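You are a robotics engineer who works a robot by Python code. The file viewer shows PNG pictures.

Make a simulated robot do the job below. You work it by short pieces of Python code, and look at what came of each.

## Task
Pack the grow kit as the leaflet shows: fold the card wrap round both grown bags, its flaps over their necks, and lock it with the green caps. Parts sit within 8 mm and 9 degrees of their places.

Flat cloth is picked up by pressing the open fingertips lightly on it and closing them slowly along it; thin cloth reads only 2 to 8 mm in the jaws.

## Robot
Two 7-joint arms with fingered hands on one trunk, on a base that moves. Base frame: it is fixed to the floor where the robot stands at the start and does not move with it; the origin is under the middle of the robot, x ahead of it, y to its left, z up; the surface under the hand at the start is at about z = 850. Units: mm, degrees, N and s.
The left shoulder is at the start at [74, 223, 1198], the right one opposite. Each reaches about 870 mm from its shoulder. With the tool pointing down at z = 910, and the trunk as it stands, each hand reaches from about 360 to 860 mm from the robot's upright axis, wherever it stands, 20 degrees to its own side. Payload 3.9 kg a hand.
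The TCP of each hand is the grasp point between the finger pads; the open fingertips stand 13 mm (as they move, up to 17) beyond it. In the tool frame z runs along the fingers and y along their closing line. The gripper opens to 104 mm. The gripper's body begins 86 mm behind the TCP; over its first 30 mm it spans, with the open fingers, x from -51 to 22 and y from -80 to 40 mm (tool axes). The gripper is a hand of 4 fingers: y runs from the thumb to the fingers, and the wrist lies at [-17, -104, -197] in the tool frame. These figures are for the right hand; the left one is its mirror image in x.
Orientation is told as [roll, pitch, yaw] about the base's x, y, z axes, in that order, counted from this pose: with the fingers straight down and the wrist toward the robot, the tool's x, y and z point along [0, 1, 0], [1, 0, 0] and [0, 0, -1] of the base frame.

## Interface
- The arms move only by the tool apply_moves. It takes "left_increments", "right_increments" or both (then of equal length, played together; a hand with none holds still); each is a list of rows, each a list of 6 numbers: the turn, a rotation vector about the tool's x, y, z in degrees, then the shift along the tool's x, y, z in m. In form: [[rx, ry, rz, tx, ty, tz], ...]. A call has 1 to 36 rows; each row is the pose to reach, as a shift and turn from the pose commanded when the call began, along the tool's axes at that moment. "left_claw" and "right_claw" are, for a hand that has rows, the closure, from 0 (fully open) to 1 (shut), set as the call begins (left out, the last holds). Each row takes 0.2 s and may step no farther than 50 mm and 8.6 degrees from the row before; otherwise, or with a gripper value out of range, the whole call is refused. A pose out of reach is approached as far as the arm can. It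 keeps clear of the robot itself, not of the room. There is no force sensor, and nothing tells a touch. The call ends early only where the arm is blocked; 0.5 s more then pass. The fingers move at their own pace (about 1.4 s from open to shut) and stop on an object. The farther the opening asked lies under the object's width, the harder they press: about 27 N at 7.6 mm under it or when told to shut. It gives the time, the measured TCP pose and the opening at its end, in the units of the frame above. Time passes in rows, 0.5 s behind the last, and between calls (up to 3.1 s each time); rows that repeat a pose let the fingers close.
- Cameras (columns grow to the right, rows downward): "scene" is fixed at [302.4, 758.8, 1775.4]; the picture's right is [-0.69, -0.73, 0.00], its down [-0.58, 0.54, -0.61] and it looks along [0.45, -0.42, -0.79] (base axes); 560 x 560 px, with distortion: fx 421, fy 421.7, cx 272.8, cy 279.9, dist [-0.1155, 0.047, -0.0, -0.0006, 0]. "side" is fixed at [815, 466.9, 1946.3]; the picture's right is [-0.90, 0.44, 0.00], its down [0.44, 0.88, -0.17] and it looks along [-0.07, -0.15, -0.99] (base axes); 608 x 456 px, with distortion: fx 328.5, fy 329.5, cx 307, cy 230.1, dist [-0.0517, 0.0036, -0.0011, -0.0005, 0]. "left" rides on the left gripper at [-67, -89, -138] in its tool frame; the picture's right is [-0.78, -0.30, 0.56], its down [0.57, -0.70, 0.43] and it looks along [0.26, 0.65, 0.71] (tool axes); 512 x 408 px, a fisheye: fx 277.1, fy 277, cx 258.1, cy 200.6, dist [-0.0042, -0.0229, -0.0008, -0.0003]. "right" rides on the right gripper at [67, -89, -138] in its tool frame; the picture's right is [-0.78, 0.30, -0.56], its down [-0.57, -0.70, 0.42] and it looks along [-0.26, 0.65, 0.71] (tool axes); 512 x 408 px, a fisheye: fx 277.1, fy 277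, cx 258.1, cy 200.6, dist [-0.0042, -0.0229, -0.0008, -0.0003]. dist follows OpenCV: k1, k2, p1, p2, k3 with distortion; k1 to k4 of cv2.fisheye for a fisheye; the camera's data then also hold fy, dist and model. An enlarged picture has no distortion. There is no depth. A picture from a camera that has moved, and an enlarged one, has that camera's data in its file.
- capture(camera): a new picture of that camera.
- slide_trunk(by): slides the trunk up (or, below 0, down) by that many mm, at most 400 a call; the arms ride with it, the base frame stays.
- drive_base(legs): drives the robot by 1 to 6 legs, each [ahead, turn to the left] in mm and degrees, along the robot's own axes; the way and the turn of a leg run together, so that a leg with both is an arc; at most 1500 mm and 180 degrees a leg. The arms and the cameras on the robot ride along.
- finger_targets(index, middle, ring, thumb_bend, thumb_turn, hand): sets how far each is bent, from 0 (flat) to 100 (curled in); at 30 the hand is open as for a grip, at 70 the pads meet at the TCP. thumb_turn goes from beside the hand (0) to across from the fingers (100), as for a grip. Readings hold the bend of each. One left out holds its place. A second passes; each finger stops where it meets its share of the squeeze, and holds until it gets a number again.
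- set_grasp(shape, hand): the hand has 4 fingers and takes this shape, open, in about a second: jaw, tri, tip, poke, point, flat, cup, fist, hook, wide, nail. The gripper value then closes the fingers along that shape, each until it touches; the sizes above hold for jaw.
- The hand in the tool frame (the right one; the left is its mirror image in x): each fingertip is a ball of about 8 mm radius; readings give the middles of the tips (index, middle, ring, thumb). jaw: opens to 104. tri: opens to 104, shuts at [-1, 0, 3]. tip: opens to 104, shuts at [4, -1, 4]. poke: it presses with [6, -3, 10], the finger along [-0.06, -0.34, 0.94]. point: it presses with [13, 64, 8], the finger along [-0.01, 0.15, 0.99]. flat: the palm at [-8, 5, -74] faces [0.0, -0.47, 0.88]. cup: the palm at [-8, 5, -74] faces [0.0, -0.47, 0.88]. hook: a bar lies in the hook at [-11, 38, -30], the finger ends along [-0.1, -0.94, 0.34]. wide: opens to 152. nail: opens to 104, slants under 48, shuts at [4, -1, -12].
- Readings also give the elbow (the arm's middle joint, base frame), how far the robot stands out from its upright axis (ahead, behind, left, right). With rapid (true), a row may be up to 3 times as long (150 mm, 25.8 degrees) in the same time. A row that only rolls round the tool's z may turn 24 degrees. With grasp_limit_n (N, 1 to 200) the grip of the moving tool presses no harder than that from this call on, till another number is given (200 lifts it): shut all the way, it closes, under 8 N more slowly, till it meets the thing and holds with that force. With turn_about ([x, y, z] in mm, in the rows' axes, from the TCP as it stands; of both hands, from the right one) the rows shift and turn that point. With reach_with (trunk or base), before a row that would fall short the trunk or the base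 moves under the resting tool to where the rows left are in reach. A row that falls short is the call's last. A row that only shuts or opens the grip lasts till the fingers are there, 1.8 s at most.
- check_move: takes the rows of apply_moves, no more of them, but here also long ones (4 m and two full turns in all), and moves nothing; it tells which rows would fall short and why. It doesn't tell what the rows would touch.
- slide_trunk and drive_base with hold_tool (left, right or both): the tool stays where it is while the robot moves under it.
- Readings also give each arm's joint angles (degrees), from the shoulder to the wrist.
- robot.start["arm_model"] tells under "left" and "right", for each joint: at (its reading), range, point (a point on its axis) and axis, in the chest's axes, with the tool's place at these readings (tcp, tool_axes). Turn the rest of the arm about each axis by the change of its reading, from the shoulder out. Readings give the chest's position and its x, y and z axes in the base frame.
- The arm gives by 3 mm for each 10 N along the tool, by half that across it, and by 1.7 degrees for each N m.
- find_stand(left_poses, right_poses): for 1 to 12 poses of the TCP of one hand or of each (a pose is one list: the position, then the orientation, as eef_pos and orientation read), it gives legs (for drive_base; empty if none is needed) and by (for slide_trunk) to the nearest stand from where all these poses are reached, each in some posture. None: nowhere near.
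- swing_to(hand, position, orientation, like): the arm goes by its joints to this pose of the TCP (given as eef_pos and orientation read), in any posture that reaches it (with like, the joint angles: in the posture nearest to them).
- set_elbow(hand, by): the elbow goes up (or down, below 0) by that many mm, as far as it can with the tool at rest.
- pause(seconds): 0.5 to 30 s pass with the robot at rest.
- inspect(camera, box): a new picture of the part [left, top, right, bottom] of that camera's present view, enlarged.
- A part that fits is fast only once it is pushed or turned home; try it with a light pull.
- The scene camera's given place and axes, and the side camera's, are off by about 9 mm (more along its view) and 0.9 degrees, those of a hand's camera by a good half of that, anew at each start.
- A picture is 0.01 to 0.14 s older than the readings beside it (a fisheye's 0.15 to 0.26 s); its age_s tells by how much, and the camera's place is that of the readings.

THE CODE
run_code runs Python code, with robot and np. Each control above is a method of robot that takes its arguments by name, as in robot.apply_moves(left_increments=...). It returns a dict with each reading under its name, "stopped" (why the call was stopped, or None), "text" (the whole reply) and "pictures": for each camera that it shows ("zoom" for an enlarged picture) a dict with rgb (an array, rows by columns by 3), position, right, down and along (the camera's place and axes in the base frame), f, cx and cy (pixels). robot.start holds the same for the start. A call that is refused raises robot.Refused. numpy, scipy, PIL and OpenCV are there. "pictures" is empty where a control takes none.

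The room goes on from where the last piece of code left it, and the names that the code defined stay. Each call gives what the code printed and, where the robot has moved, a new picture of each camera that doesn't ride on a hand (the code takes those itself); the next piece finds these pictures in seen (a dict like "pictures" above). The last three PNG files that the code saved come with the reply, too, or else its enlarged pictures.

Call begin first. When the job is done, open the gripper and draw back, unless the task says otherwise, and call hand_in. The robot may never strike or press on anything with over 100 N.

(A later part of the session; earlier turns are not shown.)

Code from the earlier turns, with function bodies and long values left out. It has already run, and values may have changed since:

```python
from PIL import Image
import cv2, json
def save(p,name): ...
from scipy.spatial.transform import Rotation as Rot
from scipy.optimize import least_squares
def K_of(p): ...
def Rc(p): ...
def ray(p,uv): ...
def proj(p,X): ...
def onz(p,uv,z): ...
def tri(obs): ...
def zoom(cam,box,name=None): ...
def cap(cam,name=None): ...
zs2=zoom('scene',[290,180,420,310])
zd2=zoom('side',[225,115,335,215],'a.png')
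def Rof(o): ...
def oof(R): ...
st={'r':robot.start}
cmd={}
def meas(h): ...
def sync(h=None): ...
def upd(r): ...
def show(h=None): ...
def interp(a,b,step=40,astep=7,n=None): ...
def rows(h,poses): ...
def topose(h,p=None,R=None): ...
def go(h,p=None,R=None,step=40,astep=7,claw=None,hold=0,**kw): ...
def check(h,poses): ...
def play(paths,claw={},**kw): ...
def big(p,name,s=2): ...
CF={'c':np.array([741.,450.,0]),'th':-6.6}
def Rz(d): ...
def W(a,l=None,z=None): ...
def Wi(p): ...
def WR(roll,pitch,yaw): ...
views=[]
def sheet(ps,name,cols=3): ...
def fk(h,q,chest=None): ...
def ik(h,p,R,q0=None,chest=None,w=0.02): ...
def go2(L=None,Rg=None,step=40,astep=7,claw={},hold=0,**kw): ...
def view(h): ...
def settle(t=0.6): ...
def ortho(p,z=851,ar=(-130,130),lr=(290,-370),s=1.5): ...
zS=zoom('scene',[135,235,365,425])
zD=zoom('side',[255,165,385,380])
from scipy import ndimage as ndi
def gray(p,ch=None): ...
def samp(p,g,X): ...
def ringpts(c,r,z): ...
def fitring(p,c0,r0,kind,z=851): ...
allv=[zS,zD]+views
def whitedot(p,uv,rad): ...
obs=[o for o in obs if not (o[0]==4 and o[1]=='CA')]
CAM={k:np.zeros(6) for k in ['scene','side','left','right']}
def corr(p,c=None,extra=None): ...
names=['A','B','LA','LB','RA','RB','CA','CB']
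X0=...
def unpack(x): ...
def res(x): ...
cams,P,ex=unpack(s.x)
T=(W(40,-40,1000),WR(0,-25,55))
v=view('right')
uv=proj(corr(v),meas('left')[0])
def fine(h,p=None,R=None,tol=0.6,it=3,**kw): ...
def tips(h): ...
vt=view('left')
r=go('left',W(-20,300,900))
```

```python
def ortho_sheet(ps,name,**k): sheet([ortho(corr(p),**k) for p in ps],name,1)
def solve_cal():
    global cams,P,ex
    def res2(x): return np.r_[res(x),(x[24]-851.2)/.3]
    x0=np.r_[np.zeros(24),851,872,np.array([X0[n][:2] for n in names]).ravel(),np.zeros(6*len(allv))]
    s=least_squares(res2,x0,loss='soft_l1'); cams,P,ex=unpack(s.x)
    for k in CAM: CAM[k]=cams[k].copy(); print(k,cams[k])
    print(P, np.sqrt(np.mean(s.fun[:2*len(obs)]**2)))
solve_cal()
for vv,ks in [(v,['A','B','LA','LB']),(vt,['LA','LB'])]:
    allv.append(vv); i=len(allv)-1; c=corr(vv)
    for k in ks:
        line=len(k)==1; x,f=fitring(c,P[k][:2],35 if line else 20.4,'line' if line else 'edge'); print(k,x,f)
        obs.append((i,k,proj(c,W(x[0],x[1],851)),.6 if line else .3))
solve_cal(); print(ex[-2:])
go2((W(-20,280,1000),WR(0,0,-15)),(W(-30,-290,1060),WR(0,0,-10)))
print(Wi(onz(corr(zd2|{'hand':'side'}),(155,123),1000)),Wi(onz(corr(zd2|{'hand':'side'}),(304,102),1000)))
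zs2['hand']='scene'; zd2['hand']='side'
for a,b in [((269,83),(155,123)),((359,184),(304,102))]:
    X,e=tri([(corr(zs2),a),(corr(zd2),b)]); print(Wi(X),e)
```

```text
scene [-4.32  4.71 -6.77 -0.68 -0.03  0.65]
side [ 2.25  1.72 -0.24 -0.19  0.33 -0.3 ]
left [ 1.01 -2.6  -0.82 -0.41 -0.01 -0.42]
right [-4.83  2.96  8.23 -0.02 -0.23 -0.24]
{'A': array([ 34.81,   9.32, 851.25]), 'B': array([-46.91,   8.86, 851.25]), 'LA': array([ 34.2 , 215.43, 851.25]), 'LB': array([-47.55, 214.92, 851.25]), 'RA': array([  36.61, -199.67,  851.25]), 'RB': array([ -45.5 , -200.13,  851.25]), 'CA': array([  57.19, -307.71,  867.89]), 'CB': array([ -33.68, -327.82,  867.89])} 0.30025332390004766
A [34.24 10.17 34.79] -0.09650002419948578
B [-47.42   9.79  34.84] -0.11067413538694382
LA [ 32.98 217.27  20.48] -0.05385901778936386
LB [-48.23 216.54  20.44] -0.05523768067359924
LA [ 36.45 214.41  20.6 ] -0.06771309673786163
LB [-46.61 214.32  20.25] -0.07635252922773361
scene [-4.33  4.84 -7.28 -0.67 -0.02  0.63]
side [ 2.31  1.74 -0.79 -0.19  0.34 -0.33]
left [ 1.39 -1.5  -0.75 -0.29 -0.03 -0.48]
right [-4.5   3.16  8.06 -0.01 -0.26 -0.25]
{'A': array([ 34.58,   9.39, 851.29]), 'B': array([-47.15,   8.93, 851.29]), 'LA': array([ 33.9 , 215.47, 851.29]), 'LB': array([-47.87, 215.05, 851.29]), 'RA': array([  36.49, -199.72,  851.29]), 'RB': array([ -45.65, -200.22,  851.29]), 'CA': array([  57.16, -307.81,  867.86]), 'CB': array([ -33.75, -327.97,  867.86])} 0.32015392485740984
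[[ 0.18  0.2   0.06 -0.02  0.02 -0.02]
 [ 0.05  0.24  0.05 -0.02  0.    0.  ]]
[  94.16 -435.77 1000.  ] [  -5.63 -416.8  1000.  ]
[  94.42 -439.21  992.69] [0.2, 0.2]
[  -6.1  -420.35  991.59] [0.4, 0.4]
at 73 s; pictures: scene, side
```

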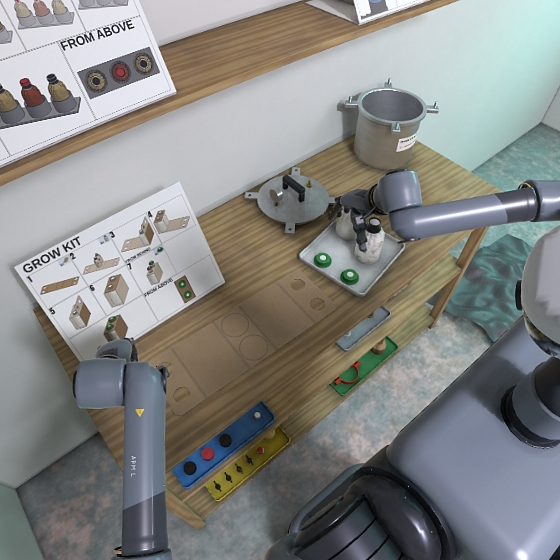

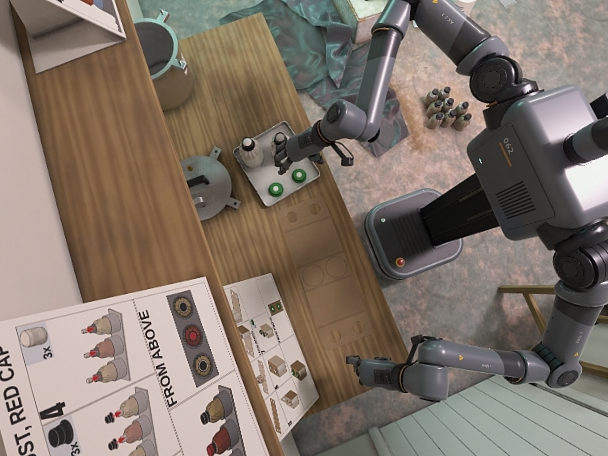

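```python
c=(P['A']+P['B'])/2; dth=np.degrees(np.arctan2((P['RA'][0]+P['RB'][0]-P['LA'][0]-P['LB'][0]),(P['LA'][1]+P['LB'][1]-P['RA'][1]-P['RB'][1])))
Pw={k:W(v) for k,v in P.items()}
CF['c']=W(c[0],c[1],0); CF['th']+=dth; print(CF)
P={k:Wi(v) for k,v in Pw.items()}; print(P)
for p in [zS,zD,views[4],views[5]]:
    q=corr(p); g=np.log(gray(q,0)+5); ls=np.arange(-260,260,.25)
    prof=np.nanmean([samp(q,g,W(np.c_[np.full(len(ls),a),ls,np.full(len(ls),851.2)])) for a in list(range(-12,13,2))+[-72,-70,-68,68,70,72]],0)
    prof=np.nan_to_num(prof,nan=np.nanmean(prof)); d=ndi.gaussian_filter1d(prof,5)-ndi.gaussian_filter1d(prof,30); e=np.abs(ndi.gaussian_filter1d(prof,2,order=1))
    print(p['hand'],[ls[m][np.argmin(d[m])] for m in [np.abs(ls-l0)<8 for l0 in (168,40,-40,-170)]],[ls[m][np.argmax(e[m])] for m in [np.abs(ls-l0)<8 for l0 in (241,-246)]])
go('right',W(-90,-400,1170),WR(0,0,0))
T=(W(40,-130,950),WR(0,-25,-55)); print(check('left',[(W(0,60,1000),WR(0,-10,-40)),T]))
```

```text
{'c': array([735.81, 459.82,   0.  ]), 'th': np.float64(-6.267676323096694)}
{'A': array([ 40.87,  -0.01, 851.29]), 'B': array([-40.87,   0.01, 851.29]), 'LA': array([ 41.38, 206.07, 851.29]), 'LB': array([-40.39, 206.13, 851.29]), 'RA': array([  41.57, -209.13,  851.29]), 'RB': array([ -40.58, -209.15,  851.29]), 'CA': array([  61.61, -317.33,  867.86]), 'CB': array([ -29.42, -336.96,  867.86])}
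scene [np.float64(163.5), np.float64(40.5), np.float64(-41.5), np.float64(-166.75)] [np.float64(241.0), np.float64(-246.75)]
side [np.float64(163.75), np.float64(40.5), np.float64(-41.75), np.float64(-167.0)] [np.float64(241.25), np.float64(-246.75)]
left [np.float64(164.25), np.float64(41.5), np.float64(-41.0), np.float64(-166.5)] [np.float64(233.25), np.float64(-247.25)]
right [np.float64(162.75), np.float64(39.75), np.float64(-42.5), np.float64(-167.75)] [np.float64(239.25), np.float64(-247.75)]
every row is in reach
left fingertips at the last pose, as now bent (base frame): [[762.0, 307.0, 972.0], [760.0, 352.0, 991.0], [774.0, 367.0, 997.0], [747.0, 354.0, 951.0]]
at 75 s; pictures: scene, side
```

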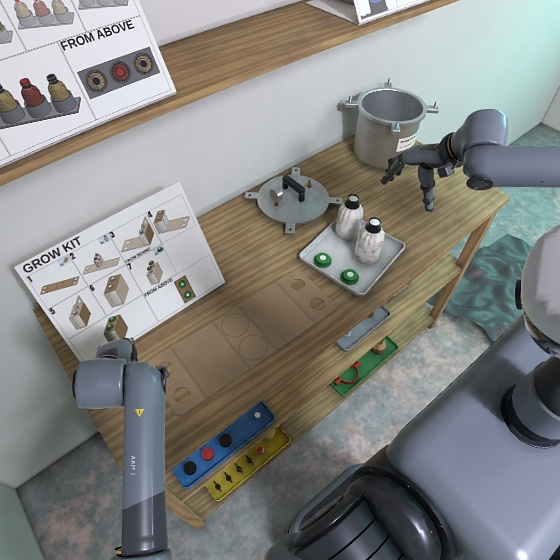

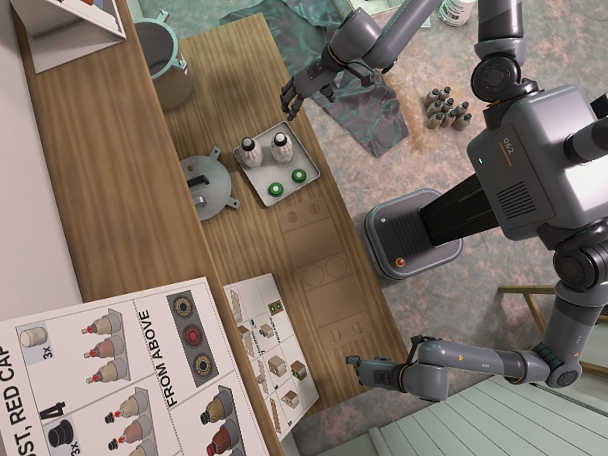

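```python
go('left',W(0,60,1000),WR(0,-10,-40)); go('left',*T); settle(); vb=view('left'); big(vb,'a.png'); show('left')
def zoomat(cam,X,half,name=None,asp=1.0):
    p=cap(cam); p['hand']=cam; uv=proj(corr(p),X); H,Wd=p['rgb'].shape[:2]
    box=[max(0,uv[0]-half),max(0,uv[1]-half*asp),min(Wd,uv[0]+half),min(H,uv[1]+half*asp)]
    z=zoom(cam,box,name); z['hand']=cam; return z
zb=zoomat('left',W(45,-430,930),70,'b.png')
zc=zoomat('left',W(15,-330,860),55,'c.png')
print({k:v for k,v in zb.items() if k!='rgb'}); print({k:v for k,v in vb.items() if k!='rgb'})
```

```text
left pos [760.8, 326.1, 951.1] ori [-0.2, -25.1, -61.2] gap 35.8 | err [-0.58 -0.13  1.1 ] | elbow [450.0, 743.0, 1063.4] q [32.9, 21.2, -45.8, 92.0, 41.4, -35.8, -3.1]
{'position': array([ 636.7,  417. , 1038. ]), 'right': array([-0.7 , -0.34, -0.63]), 'down': array([ 0.28,  0.67, -0.68]), 'along': array([ 0.66, -0.65, -0.37]), 'f': 649.4, 'cx': -47.5, 'cy': 612.8, 'age_s': 0.214, 'hand': 'left'}
{'position': array([ 636.7,  417. , 1038. ]), 'right': array([-0.7 , -0.34, -0.63]), 'down': array([ 0.28,  0.67, -0.68]), 'along': array([ 0.66, -0.65, -0.37]), 'f': 277.1, 'cx': 258.1, 'cy': 200.6, 'fy': 277.0, 'dist': array([-0.  , -0.02, -0.  , -0.  ]), 'model': 'fisheye', 'age_s': 0.214, 'hand': 'left', 'tp': array([760.8, 326.1, 951.1]), 'tR': array([[ 0.88,  0.44,  0.2 ],
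       [ 0.48, -0.79, -0.37],
       [-0.  ,  0.42, -0.91]])}
at 79 s; pictures: scene, side, a.png, b.png, c.png
```

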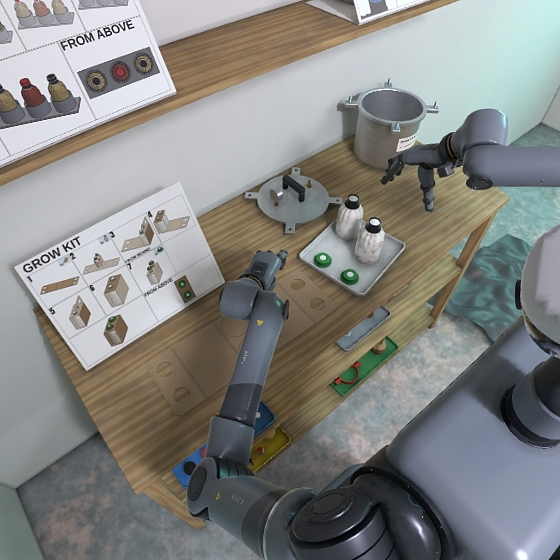

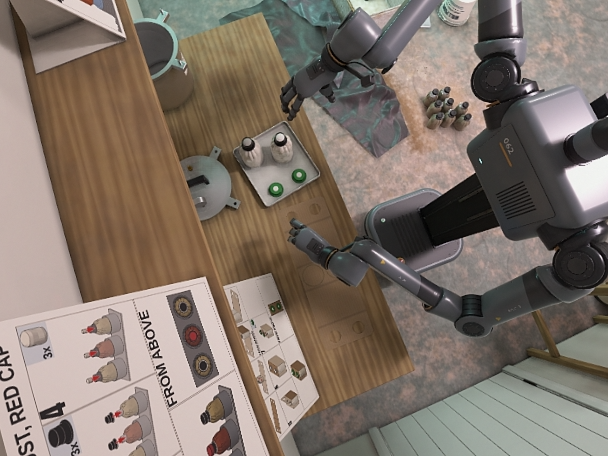

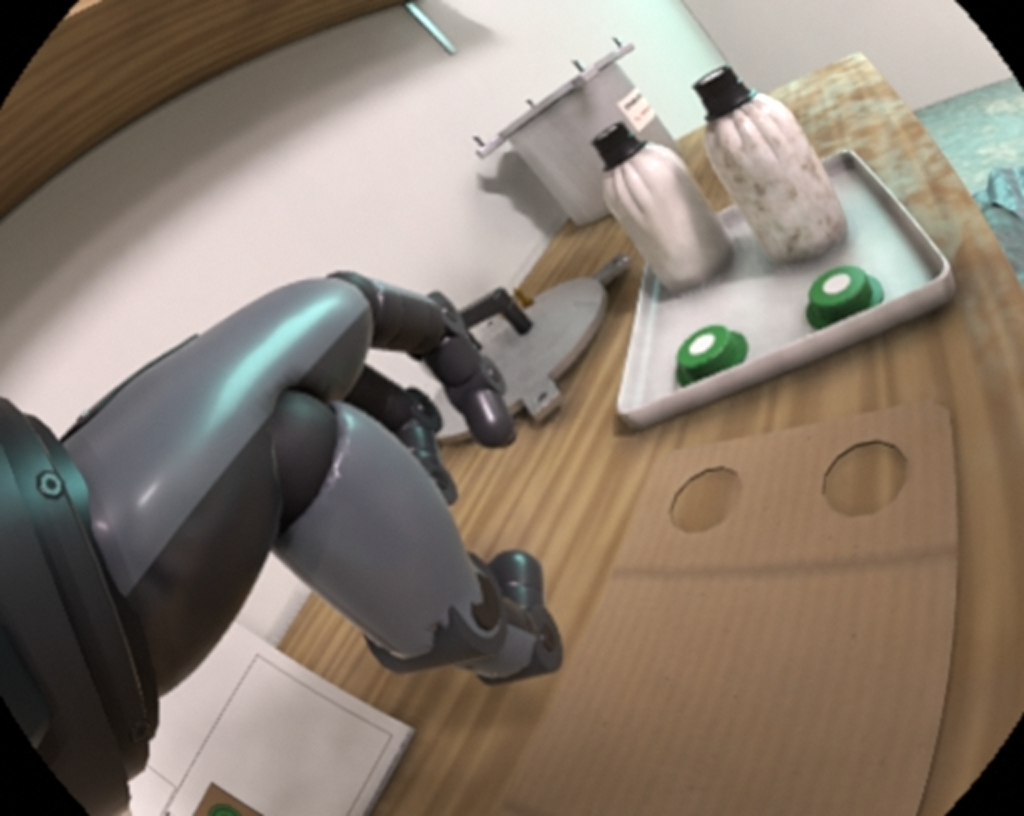

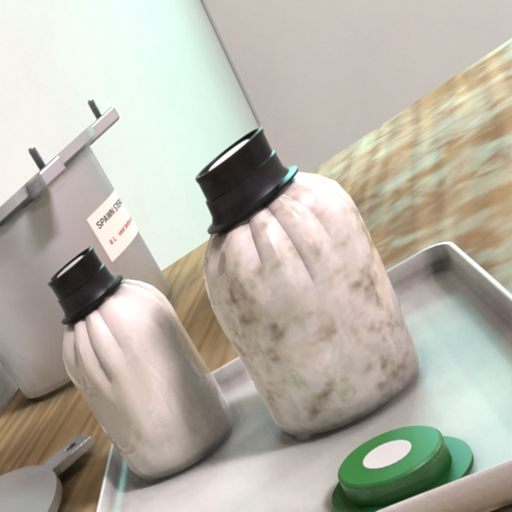

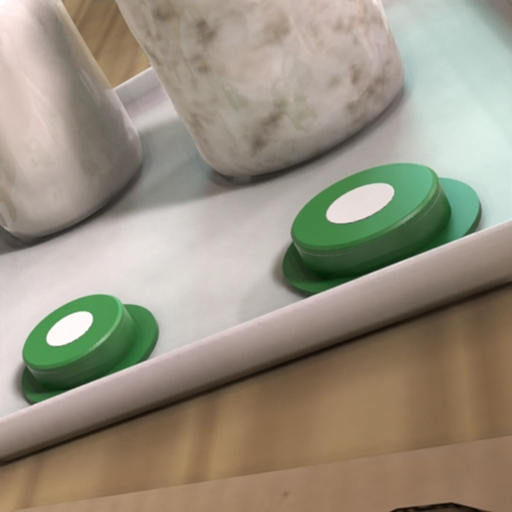

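```python
from PIL import ImageDraw
def plane(p,o,ex,ey,xr,yr,s=4,grid=10,name=None):
    q=corr(p); xs=np.arange(xr[0],xr[1],1/s); ys=np.arange(yr[1],yr[0],-1/s); Xg,Yg=np.meshgrid(xs,ys)
    X=W(np.array(o,float)+Xg.reshape(-1,1)*np.array(ex,float)+Yg.reshape(-1,1)*np.array(ey,float))
    uv=proj(q,X).reshape(Xg.shape+(2,)).astype(np.float32)
    im=Image.fromarray(cv2.remap(p['rgb'],uv[...,0],uv[...,1],cv2.INTER_CUBIC)); d=ImageDraw.Draw(im,'RGBA')
    if grid:
        for x in np.arange(np.ceil(xr[0]/grid)*grid,xr[1],grid):
            d.line([((x-xr[0])*s,0),((x-xr[0])*s,im.size[1])],fill=(255,0,0,150 if x==0 else 60)); d.text(((x-xr[0])*s+2,0),str(int(x)),fill=(0,0,255,255))
        for y in np.arange(np.ceil(yr[0]/grid)*grid,yr[1],grid):
            d.line([(0,(yr[1]-y)*s),(im.size[0],(yr[1]-y)*s)],fill=(255,0,0,150 if y==0 else 60)); d.text((0,(yr[1]-y)*s),str(int(y)),fill=(0,0,255,255))
    if name: im.save(name)
    return np.array(im)
def vplane(p,al,xr,zr,**k):
    d=np.r_[al,0]-Wi(corr(p)['position']); d[2]=0; d/=np.linalg.norm(d)
    return plane(p,np.r_[al,0],np.cross(d,[0,0,1]),[0,0,1],xr,zr,**k)
def top(p,z,ar,lr,**k): # picture x = -l, picture y = a
    return plane(p,[0,0,z],[0,-1,0],[1,0,0],(-lr[1],-lr[0]),ar,**k)
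BG={}
for n,a,b in [('far',(269,83),(155,123)),('near',(359,184),(304,102))]:
    X,e=tri([(corr(zs2),a),(corr(zd2),b)]); BG[n]=Wi(X); print(Wi(X),e)
sheet([vplane(zb,BG['near'][:2],(-50,50),(835,1005),s=5),vplane(zb,BG['far'][:2],(-50,50),(835,1005),s=5)],'a.png',2)
sheet([vplane(zc,P['CB'][:2],(-35,35),(835,885),s=8),vplane(zc,P['CA'][:2],(-35,35),(835,885),s=8)],'b.png',2)
sheet([top(zd2,992,(-30,130),(-470,-400),s=5),top(zd2,868,(-60,100),(-360,-290),s=5)],'c.png',2)
```

```text
[  98.1  -448.94  992.69] [0.2, 0.2]
[  -2.3  -429.51  991.59] [0.4, 0.4]
at 79 s; pictures: a.png, b.png, c.png
```

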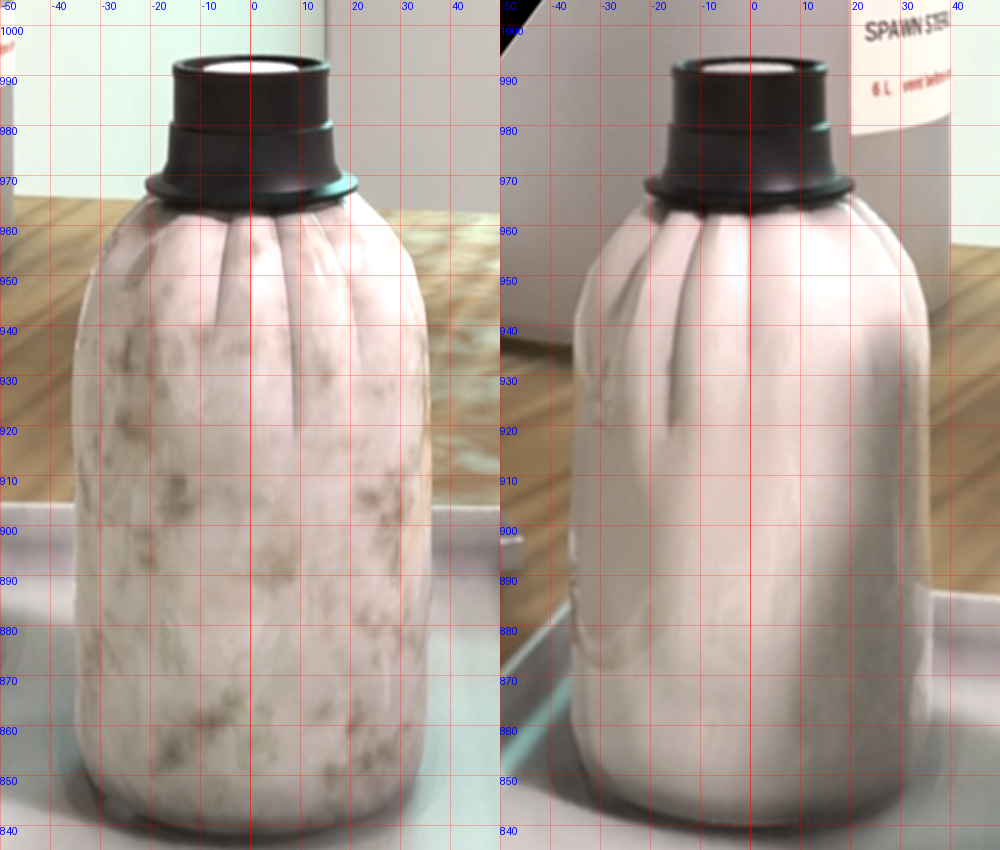

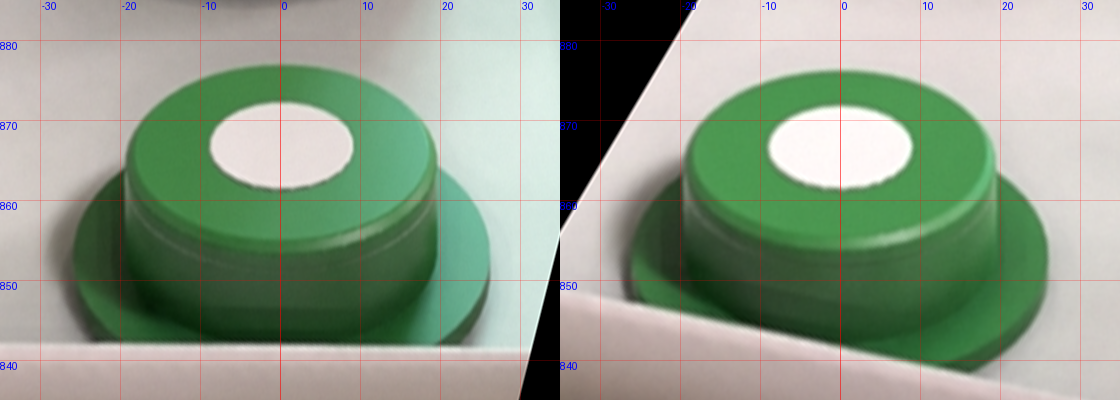

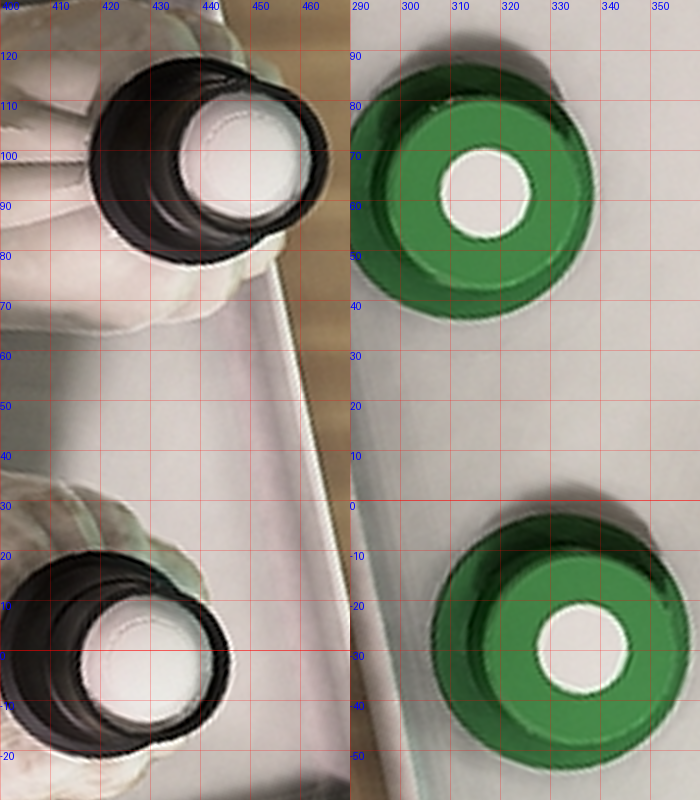

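```python
BG['near'][:2]+=[0,-0.3]
go('left',W(0,100,1000),WR(0,-10,-50)); go('left',W(20,200,960),WR(0,-20,-55))
r=upd(robot.set_grasp(shape='tri',hand='right'))
for c in [0.3,0.45,0.6,0.7,0.8,0.4]:
    r=go('right',claw=c,hold=3); print(c,r['right_fingertips'],r['right_bend'],r['right_finger_gap'])
for n in BG:
    for yaw in (0,30):
        print(n,yaw,ik('right',W(*BG[n][:2],985),WR(0,0,yaw),st['r']['right_joint angles']))
print(ik('right',W(41,0,985),WR(0,0,45),st['r']['right_joint angles']))
```

```text
0.3 [[10.2, 43.7, 4.3], [-11.4, 44.1, 4.3], [-30.3, -6.7, -54.2], [0.3, -45.1, 3.3]] [42.0, 42.0, 95.0, 44.0, 99.0] 71.0
0.45 [[10.0, 35.9, 3.8], [-11.4, 37.2, 4.1], [-30.0, -6.4, -53.3], [-0.1, -37.1, 2.9]] [48.0, 48.0, 95.0, 49.0, 100.0] 57.1
0.6 [[9.4, 28.6, 4.4], [-10.8, 28.0, 4.3], [-29.3, -6.9, -53.7], [0.2, -28.5, 2.1]] [54.0, 54.0, 95.0, 53.0, 100.0] 41.8
0.7 [[9.4, 23.8, 4.0], [-11.1, 23.5, 4.6], [-29.3, -6.9, -53.7], [0.3, -24.1, 2.7]] [58.0, 58.0, 95.0, 58.0, 100.0] 30.6
0.8 [[7.4, 18.1, 4.5], [-11.3, 18.0, 4.2], [-29.3, -6.9, -53.7], [-0.2, -19.0, 3.0]] [62.0, 62.0, 95.0, 63.0, 100.0] 19.6
0.4 [[9.5, 39.0, 3.6], [-11.1, 39.2, 3.9], [-29.3, -6.9, -53.7], [0.4, -40.2, 2.6]] [46.0, 46.0, 95.0, 47.0, 100.0] 61.3
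far 0 (array([ 40.02,  71.34, -48.45,  87.31,  61.44, -46.41,  30.29]), np.float64(3.7310896120674187e-05), np.float64(56.68714622158764))
far 30 (array([ 37.63,  61.26, -29.73,  73.96,  82.81, -57.92, -23.98]), np.float64(0.00012189462942218836), np.float64(57.08441656652833))
near 0 (array([ 15.36,  84.19, -32.92, 112.13,  52.63, -45.16,  43.78]), np.float64(0.00019583509555177634), np.float64(31.871303159407532))
near 30 (array([ 12.85,  75.37, -18.52, 103.1 ,  81.99, -51.12, -11.43]), np.float64(8.115994488857472e-05), np.float64(40.89592680056792))
(array([ 59.95,  36.96, -66.49,  95.23,  52.97, -53.81,  27.55]), np.float64(5.6369899817469215e-05), np.float64(48.77215797936121))
at 92 s; pictures: scene, side
```

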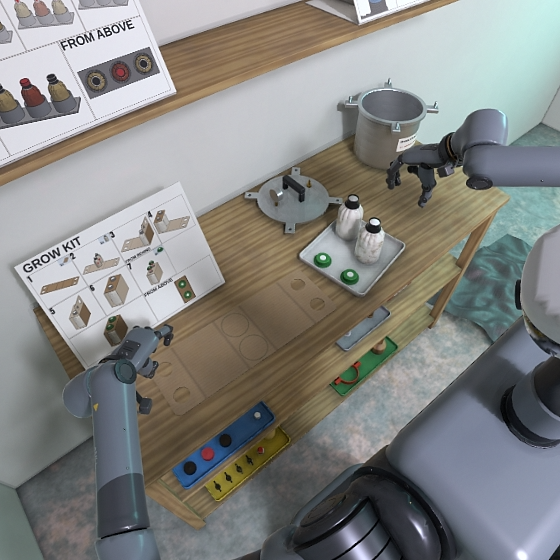

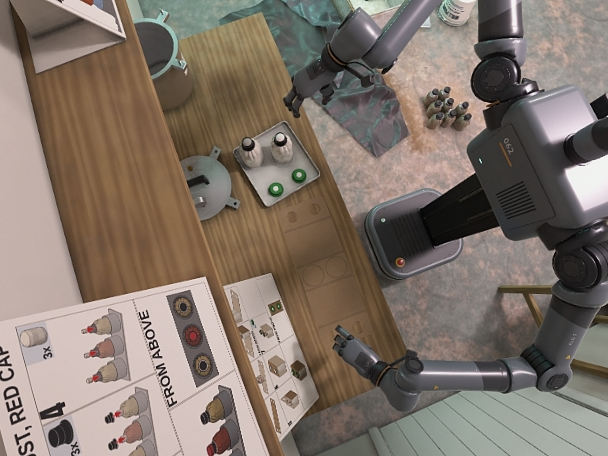

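```python
def attool(Xc,R,off): # TCP position so that the tool point off lies at card-frame point Xc
    return W(Xc)-R@np.array(off,float)
Rg=WR(0,0,20); NO=[-0.7,1.2,3.5]
b=BG['near']
go('right',attool([b[0],b[1],1060],Rg,NO),Rg)
fine('right',attool([b[0],b[1],1012],Rg,NO),Rg)
fine('right',attool([b[0],b[1],983.5],Rg,NO),Rg,step=12); show('right'); print(tips('right'))
z=zoomat('right',W(b[0],b[1],985),70,'a.png')
top(z,992,(b[0]-50,b[0]+50),(b[1]-50,b[1]+50),s=5,name='b.png');
```

```text
right pos [684.8, 31.8, 987.6] ori [0.0, -0.2, 13.6] gap 61.6 | err [-0.46 -1.43  0.6 ] | elbow [258.7, -34.4, 1311.0] q [38.4, 94.1, -58.9, 109.4, 81.3, -30.1, 12.1]
[[  29.49 -408.84  984.14]
 [  36.68 -428.15  983.84]
 [  -0.68 -461.   1041.28]
 [ -41.91 -444.32  984.86]]
at 103 s; pictures: scene, side, a.png, b.png
```

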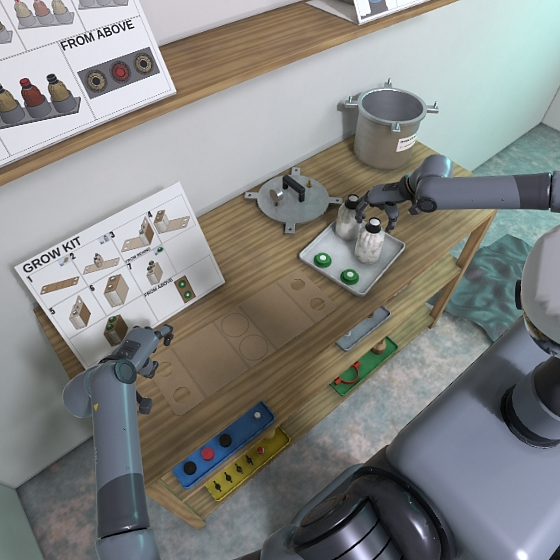

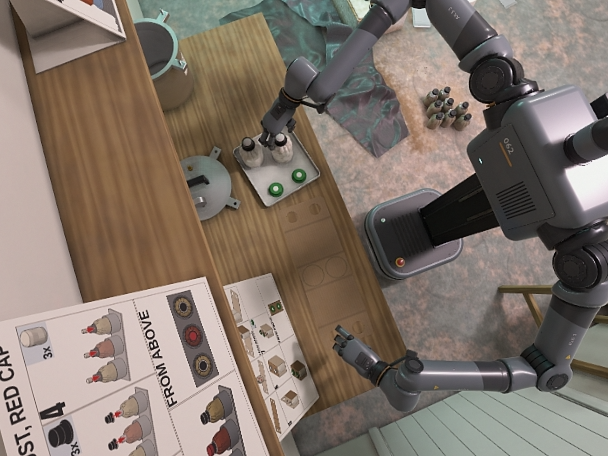

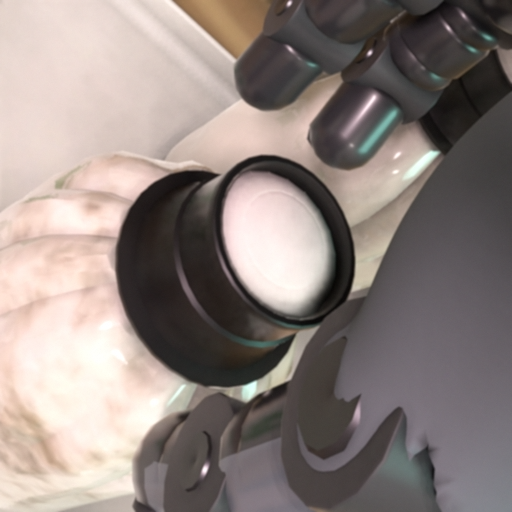

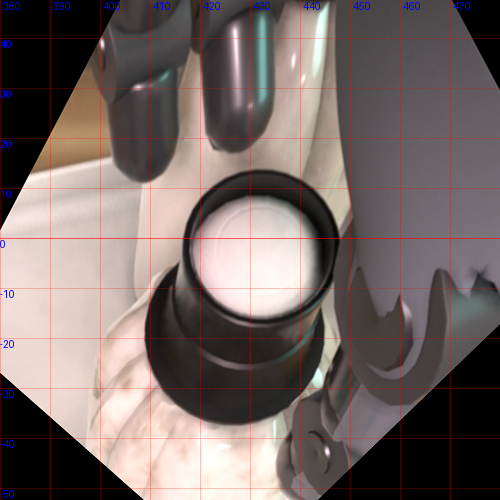

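```python
r=go('right',claw=1.0,hold=6,grasp_limit_n=22); print(r['right_finger_gap'],r['right_fingertips']); show('right')
p0=cmd['right'][0].copy()
r=go('right',p0+[0,0,45],step=8); print(r['right_finger_gap'],r['right_fingertips']); settle(); show('right')
z=zoomat('right',W(b[0],b[1],1030),70,'a.png')
zl=zoomat('left',W(b[0],b[1],960),45,'b.png')
```

```text
20.3 [[6.9, 17.4, 4.4], [-11.9, 16.6, 3.7], [-29.7, -5.6, -63.5], [-0.2, -21.3, 3.1]]
right pos [685.1, 31.7, 987.1] ori [0.0, -0.2, 13.6] gap 20.3 | err [-0.16 -1.53  0.1 ] | elbow [260.8, -33.6, 1308.9] q [38.4, 94.0, -58.9, 109.3, 81.3, -30.1, 12.1]
20.2 [[6.9, 17.4, 4.4], [-11.9, 16.6, 3.7], [-30.9, -5.1, -64.6], [-0.2, -21.3, 3.1]]
right pos [684.8, 31.7, 1032.2] ori [0.0, -0.1, 13.6] gap 20.2 | err [-0.46 -1.53  0.2 ] | elbow [249.3, -33.0, 1332.8] q [40.8, 98.1, -55.7, 111.7, 87.6, -34.3, 9.8]
at 108 s; pictures: scene, side, a.png, b.png
```

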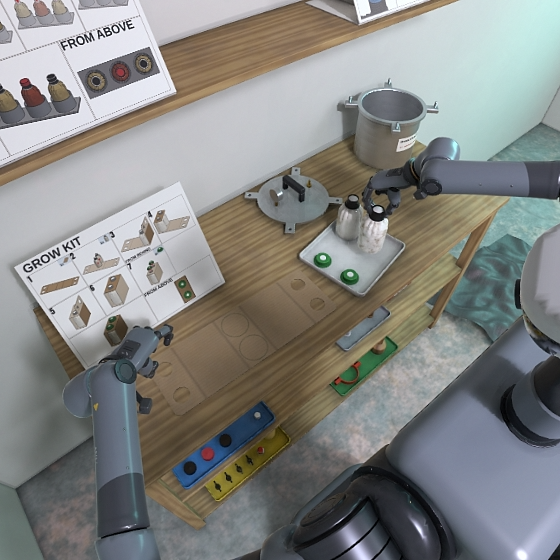

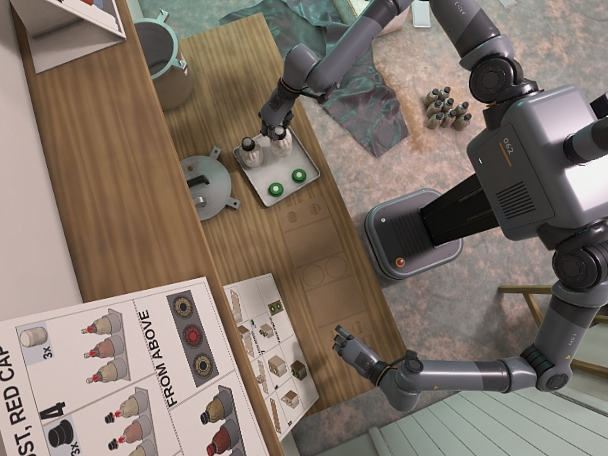

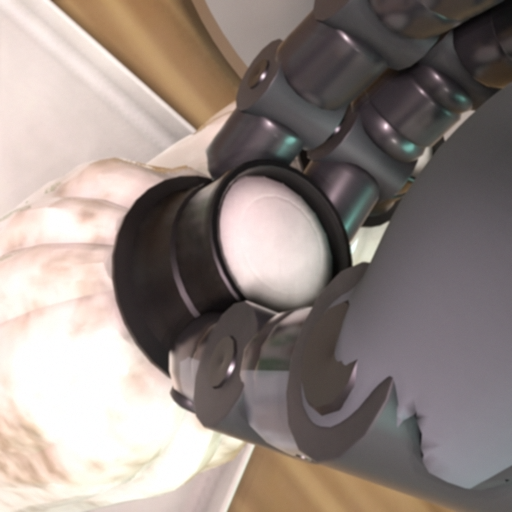

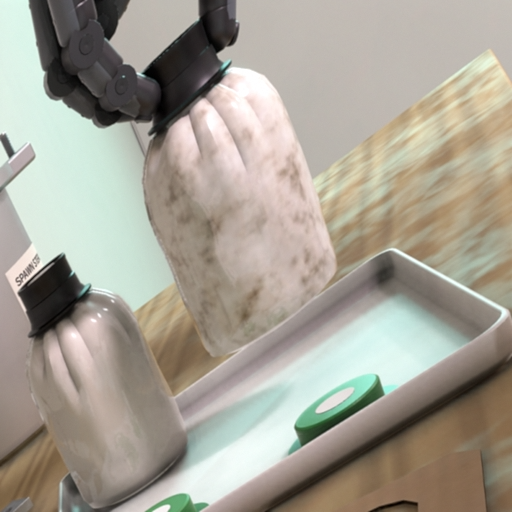

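```python
Rp=WR(0,0,40)
go('right',attool([b[0],b[1],1045],Rg,NO),step=15)
go('right',attool([41,0,1030],Rp,NO),Rp,step=22)
fine('right',attool([40.9,0,992],Rp,NO),Rp,step=10); settle(); show('right'); print(st['r']['right_finger_gap'])
zr=zoomat('right',W(41,0,990),60); zl=zoomat('left',W(41,0,925),85); zs=zoomat('scene',W(41,0,925),50); zd=zoomat('side',W(41,0,925),40)
sheet([vplane(zl,[40.9,0],(-50,50),(820,1010),s=4),vplane(zs,[40.9,0],(-50,50),(820,1010),s=4)],'a.png',2)
top(zr,1000.5,(0,80),(-40,40),s=6,name='b.png');
print(Wi(corr(zl)['position']))
```

```text
right pos [775.0, 455.9, 993.7] ori [0.0, -0.4, 33.4] gap 20.3 | err [-0.08  0.63 -1.8 ] | elbow [465.4, 115.1, 1203.2] q [62.8, 38.7, -69.9, 97.5, 50.3, -54.0, 37.4]
20.3
[-111.64  269.26 1059.82]
at 118 s; pictures: scene, side, a.png, b.png
```

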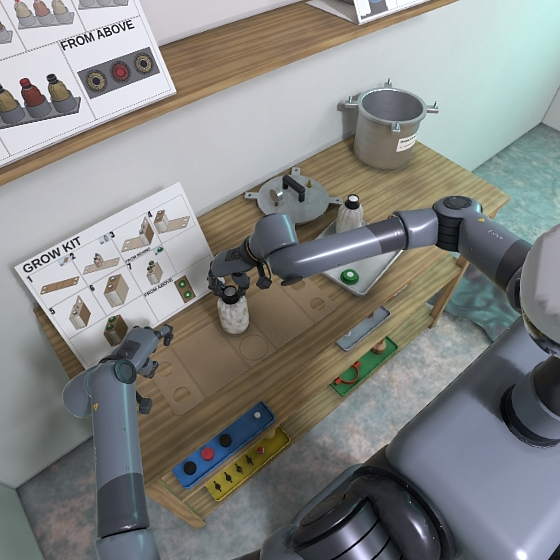

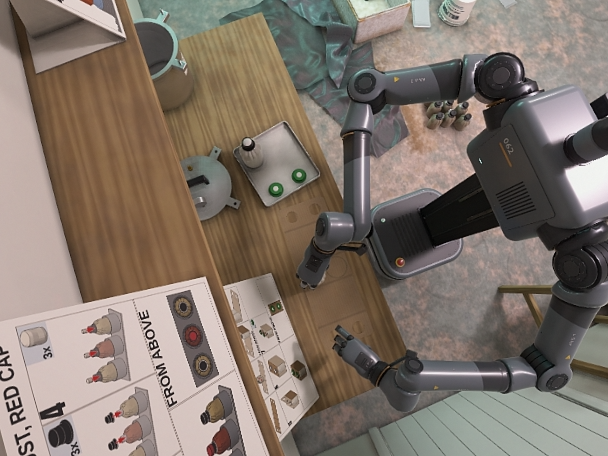

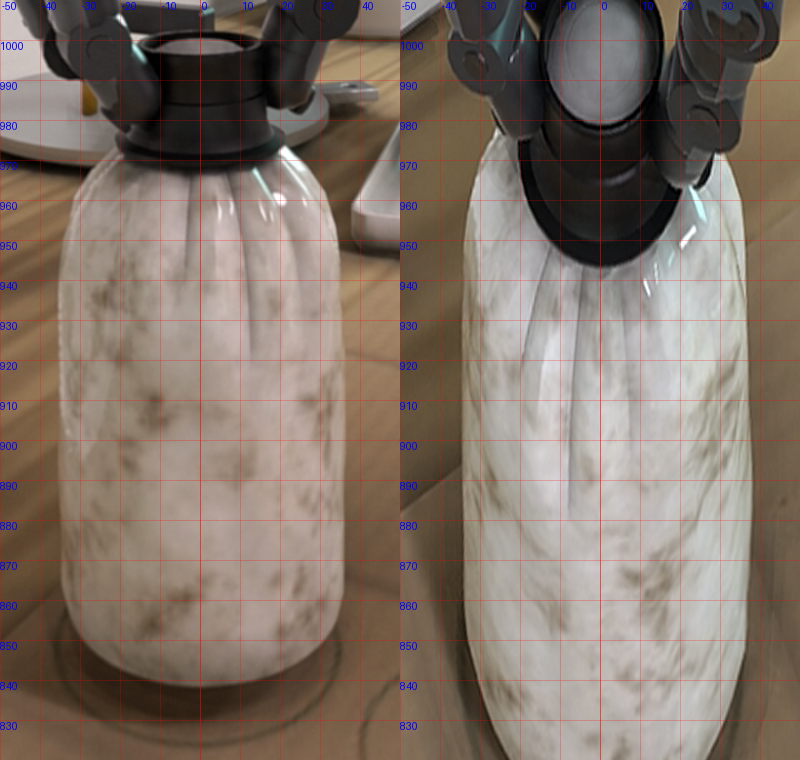

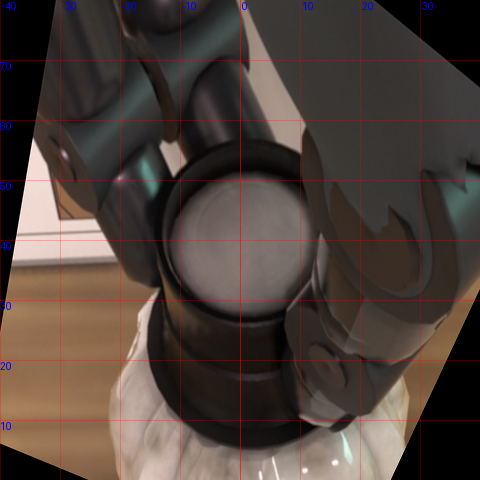

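```python
p0=cmd['right'][0].copy()
r=go('right',p0+[0,0,-9.5],step=2.5,hold=1); show('right')
r=go('right',claw=0.68,hold=3); print(r['right_finger_gap'])
r=go('right',claw=0.42,hold=3); print(r['right_finger_gap'])
r=go('right',p0+[0,0,60],step=15); settle()
zr=zoomat('right',W(41,0,990),50); zl=zoomat('left',W(41,0,925),85); zs=zoomat('scene',W(41,0,925),50)
sheet([vplane(zl,[40.9,0],(-50,50),(820,1010),s=4),vplane(zs,[40.9,0],(-50,50),(820,1010),s=4)],'a.png',2)
top(zr,991.3,(0,80),(-40,40),s=6,name='b.png');
```

```text
right pos [776.3, 455.4, 986.1] ori [0.2, -0.3, 33.5] gap 20.3 | err [1.22 0.13 0.1 ] | elbow [465.3, 119.2, 1202.1] q [62.0, 38.3, -70.4, 96.8, 49.4, -53.2, 37.4]
32.5
59.4
at 125 s; pictures: scene, side, a.png, b.png
```

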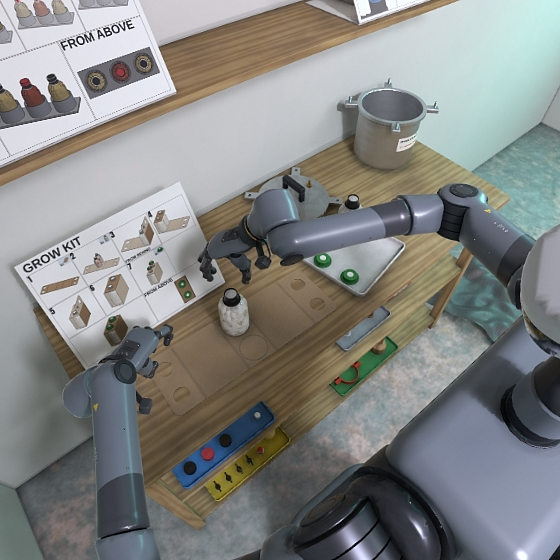

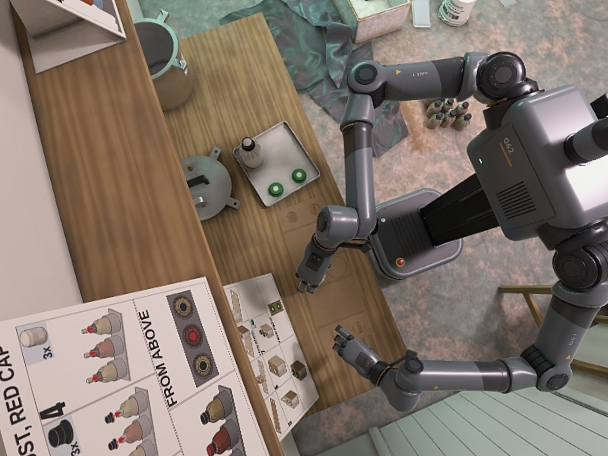

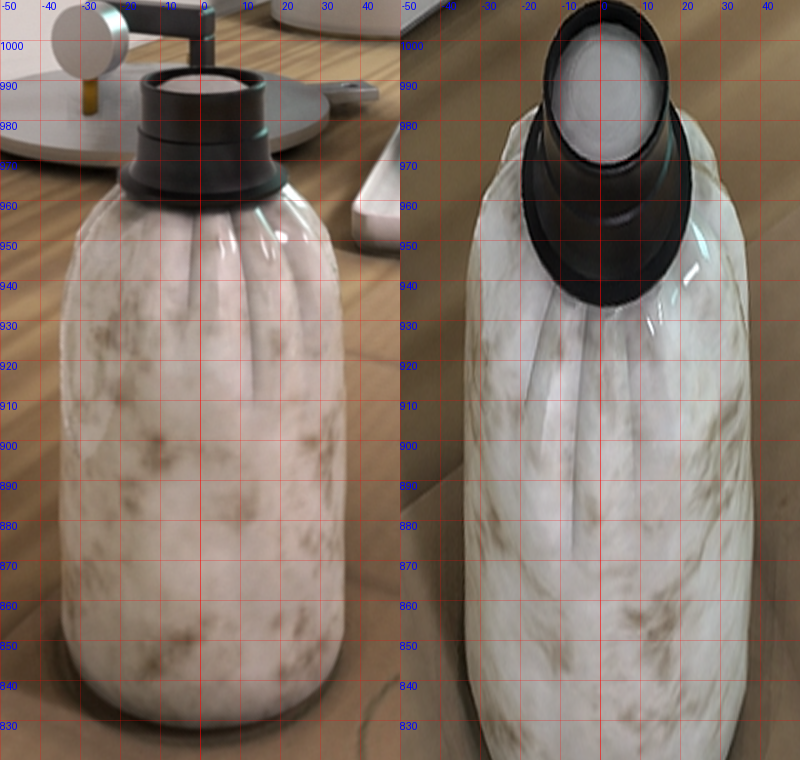

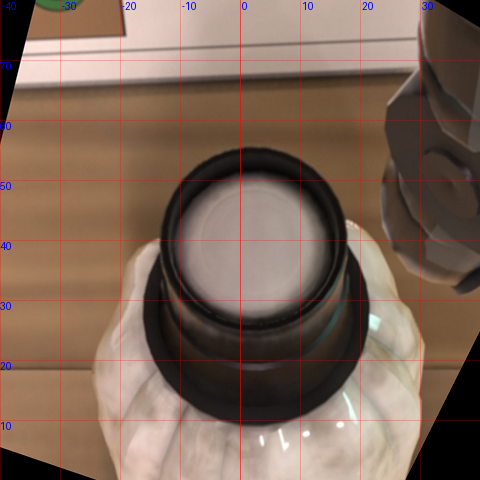

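```python
b=BG['far']+[0,-0.5,0]
go('right',attool([60,-200,1060],Rg,NO),Rg)
go('right',attool([b[0],b[1],1050],Rg,NO),Rg)
fine('right',attool([b[0],b[1],1012],Rg,NO),Rg)
fine('right',attool([b[0],b[1],983.5],Rg,NO),Rg,step=12); show('right'); print(tips('right'))
z=zoomat('right',W(b[0],b[1],985),70,'a.png')
top(z,992,(b[0]-50,b[0]+50),(b[1]-50,b[1]+50),s=5,name='b.png');
```

```text
right pos [782.0, 2.4, 986.2] ori [0.3, -0.1, 13.4] gap 59.2 | err [-0.93 -0.35 -0.8 ] | elbow [339.9, -10.9, 1246.5] q [45.4, 72.7, -52.3, 81.2, 86.7, -43.1, -4.7]
[[ 128.14 -427.04  982.42]
 [ 134.3  -447.25  982.11]
 [  99.18 -480.62 1040.33]
 [  59.58 -463.12  982.33]]
at 136 s; pictures: scene, side, a.png, b.png
```

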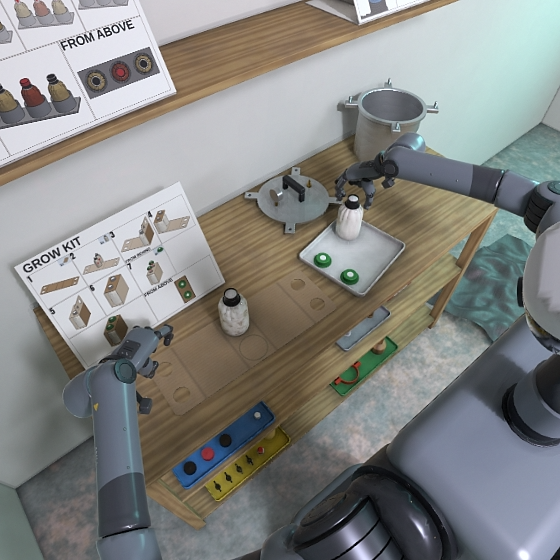

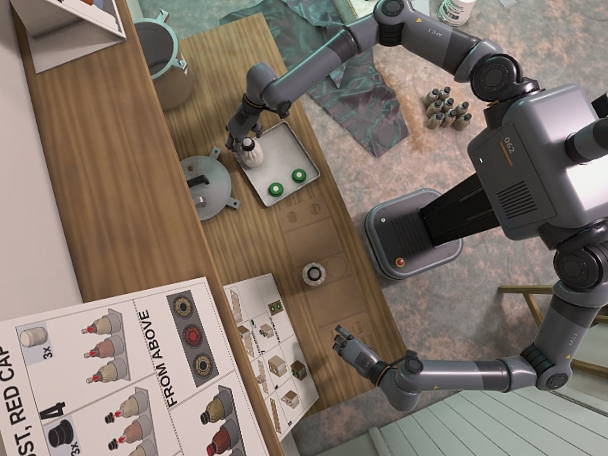

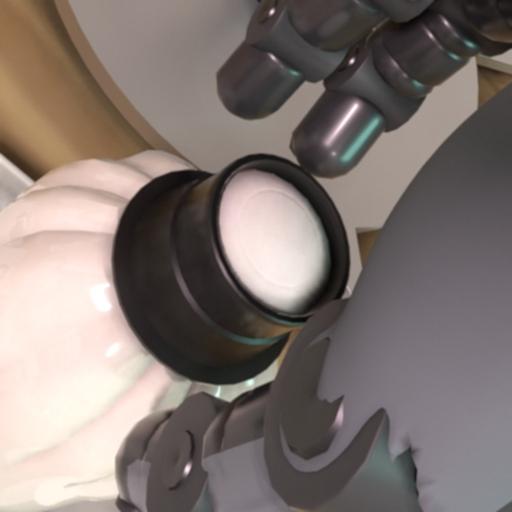

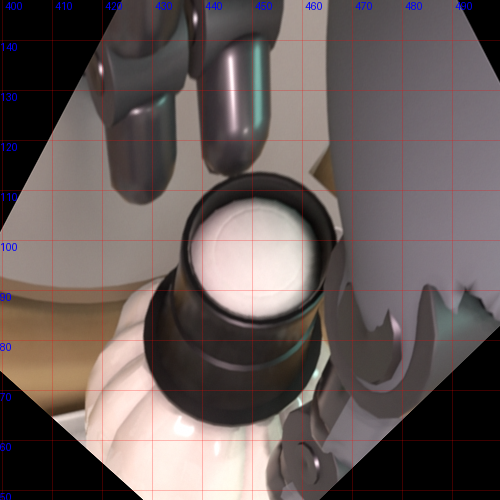

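```python
r=go('right',claw=1.0,hold=6,grasp_limit_n=22); print(r['right_finger_gap'],r['right_fingertips'])
p0=cmd['right'][0].copy()
r=go('right',p0+[0,0,55],step=9); print(r['right_finger_gap'])
assert r['right_finger_gap']>15
Rp=WR(0,0,55)
go('right',attool([-45,-180,1038],WR(0,0,40),NO),WR(0,0,40),step=22)
go('right',attool([-45,0,1030],Rp,NO),Rp,step=20)
fine('right',attool([-40.9,0,991],Rp,NO),Rp,step=10); settle(); show('right'); print(st['r']['right_finger_gap'])
zr=zoomat('right',W(-41,0,990),60); zl=zoomat('left',W(-41,0,925),85); zs=zoomat('scene',W(-41,0,925),50)
sheet([vplane(zl,[-40.9,0],(-50,50),(820,1010),s=4),vplane(zs,[-40.9,0],(-50,50),(820,1010),s=4)],'a.png',2)
top(zr,st['r']['right_eef_pos'][2]+5,(-80,0),(-40,40),s=6,name='b.png');
```

```text
22.1 [[8.7, 17.6, 3.9], [-10.7, 18.9, 4.5], [-30.1, -5.0, -64.6], [1.0, -20.9, 2.9]]
21.2
right pos [693.1, 463.7, 994.2] ori [0.0, 0.2, 48.8] gap 21.2 | err [-0.74 -0.15 -0.3 ] | elbow [436.8, 83.4, 1193.7] q [55.1, 44.4, -66.7, 112.5, 52.4, -54.9, 25.4]
21.2
at 153 s; pictures: scene, side, a.png, b.png
```

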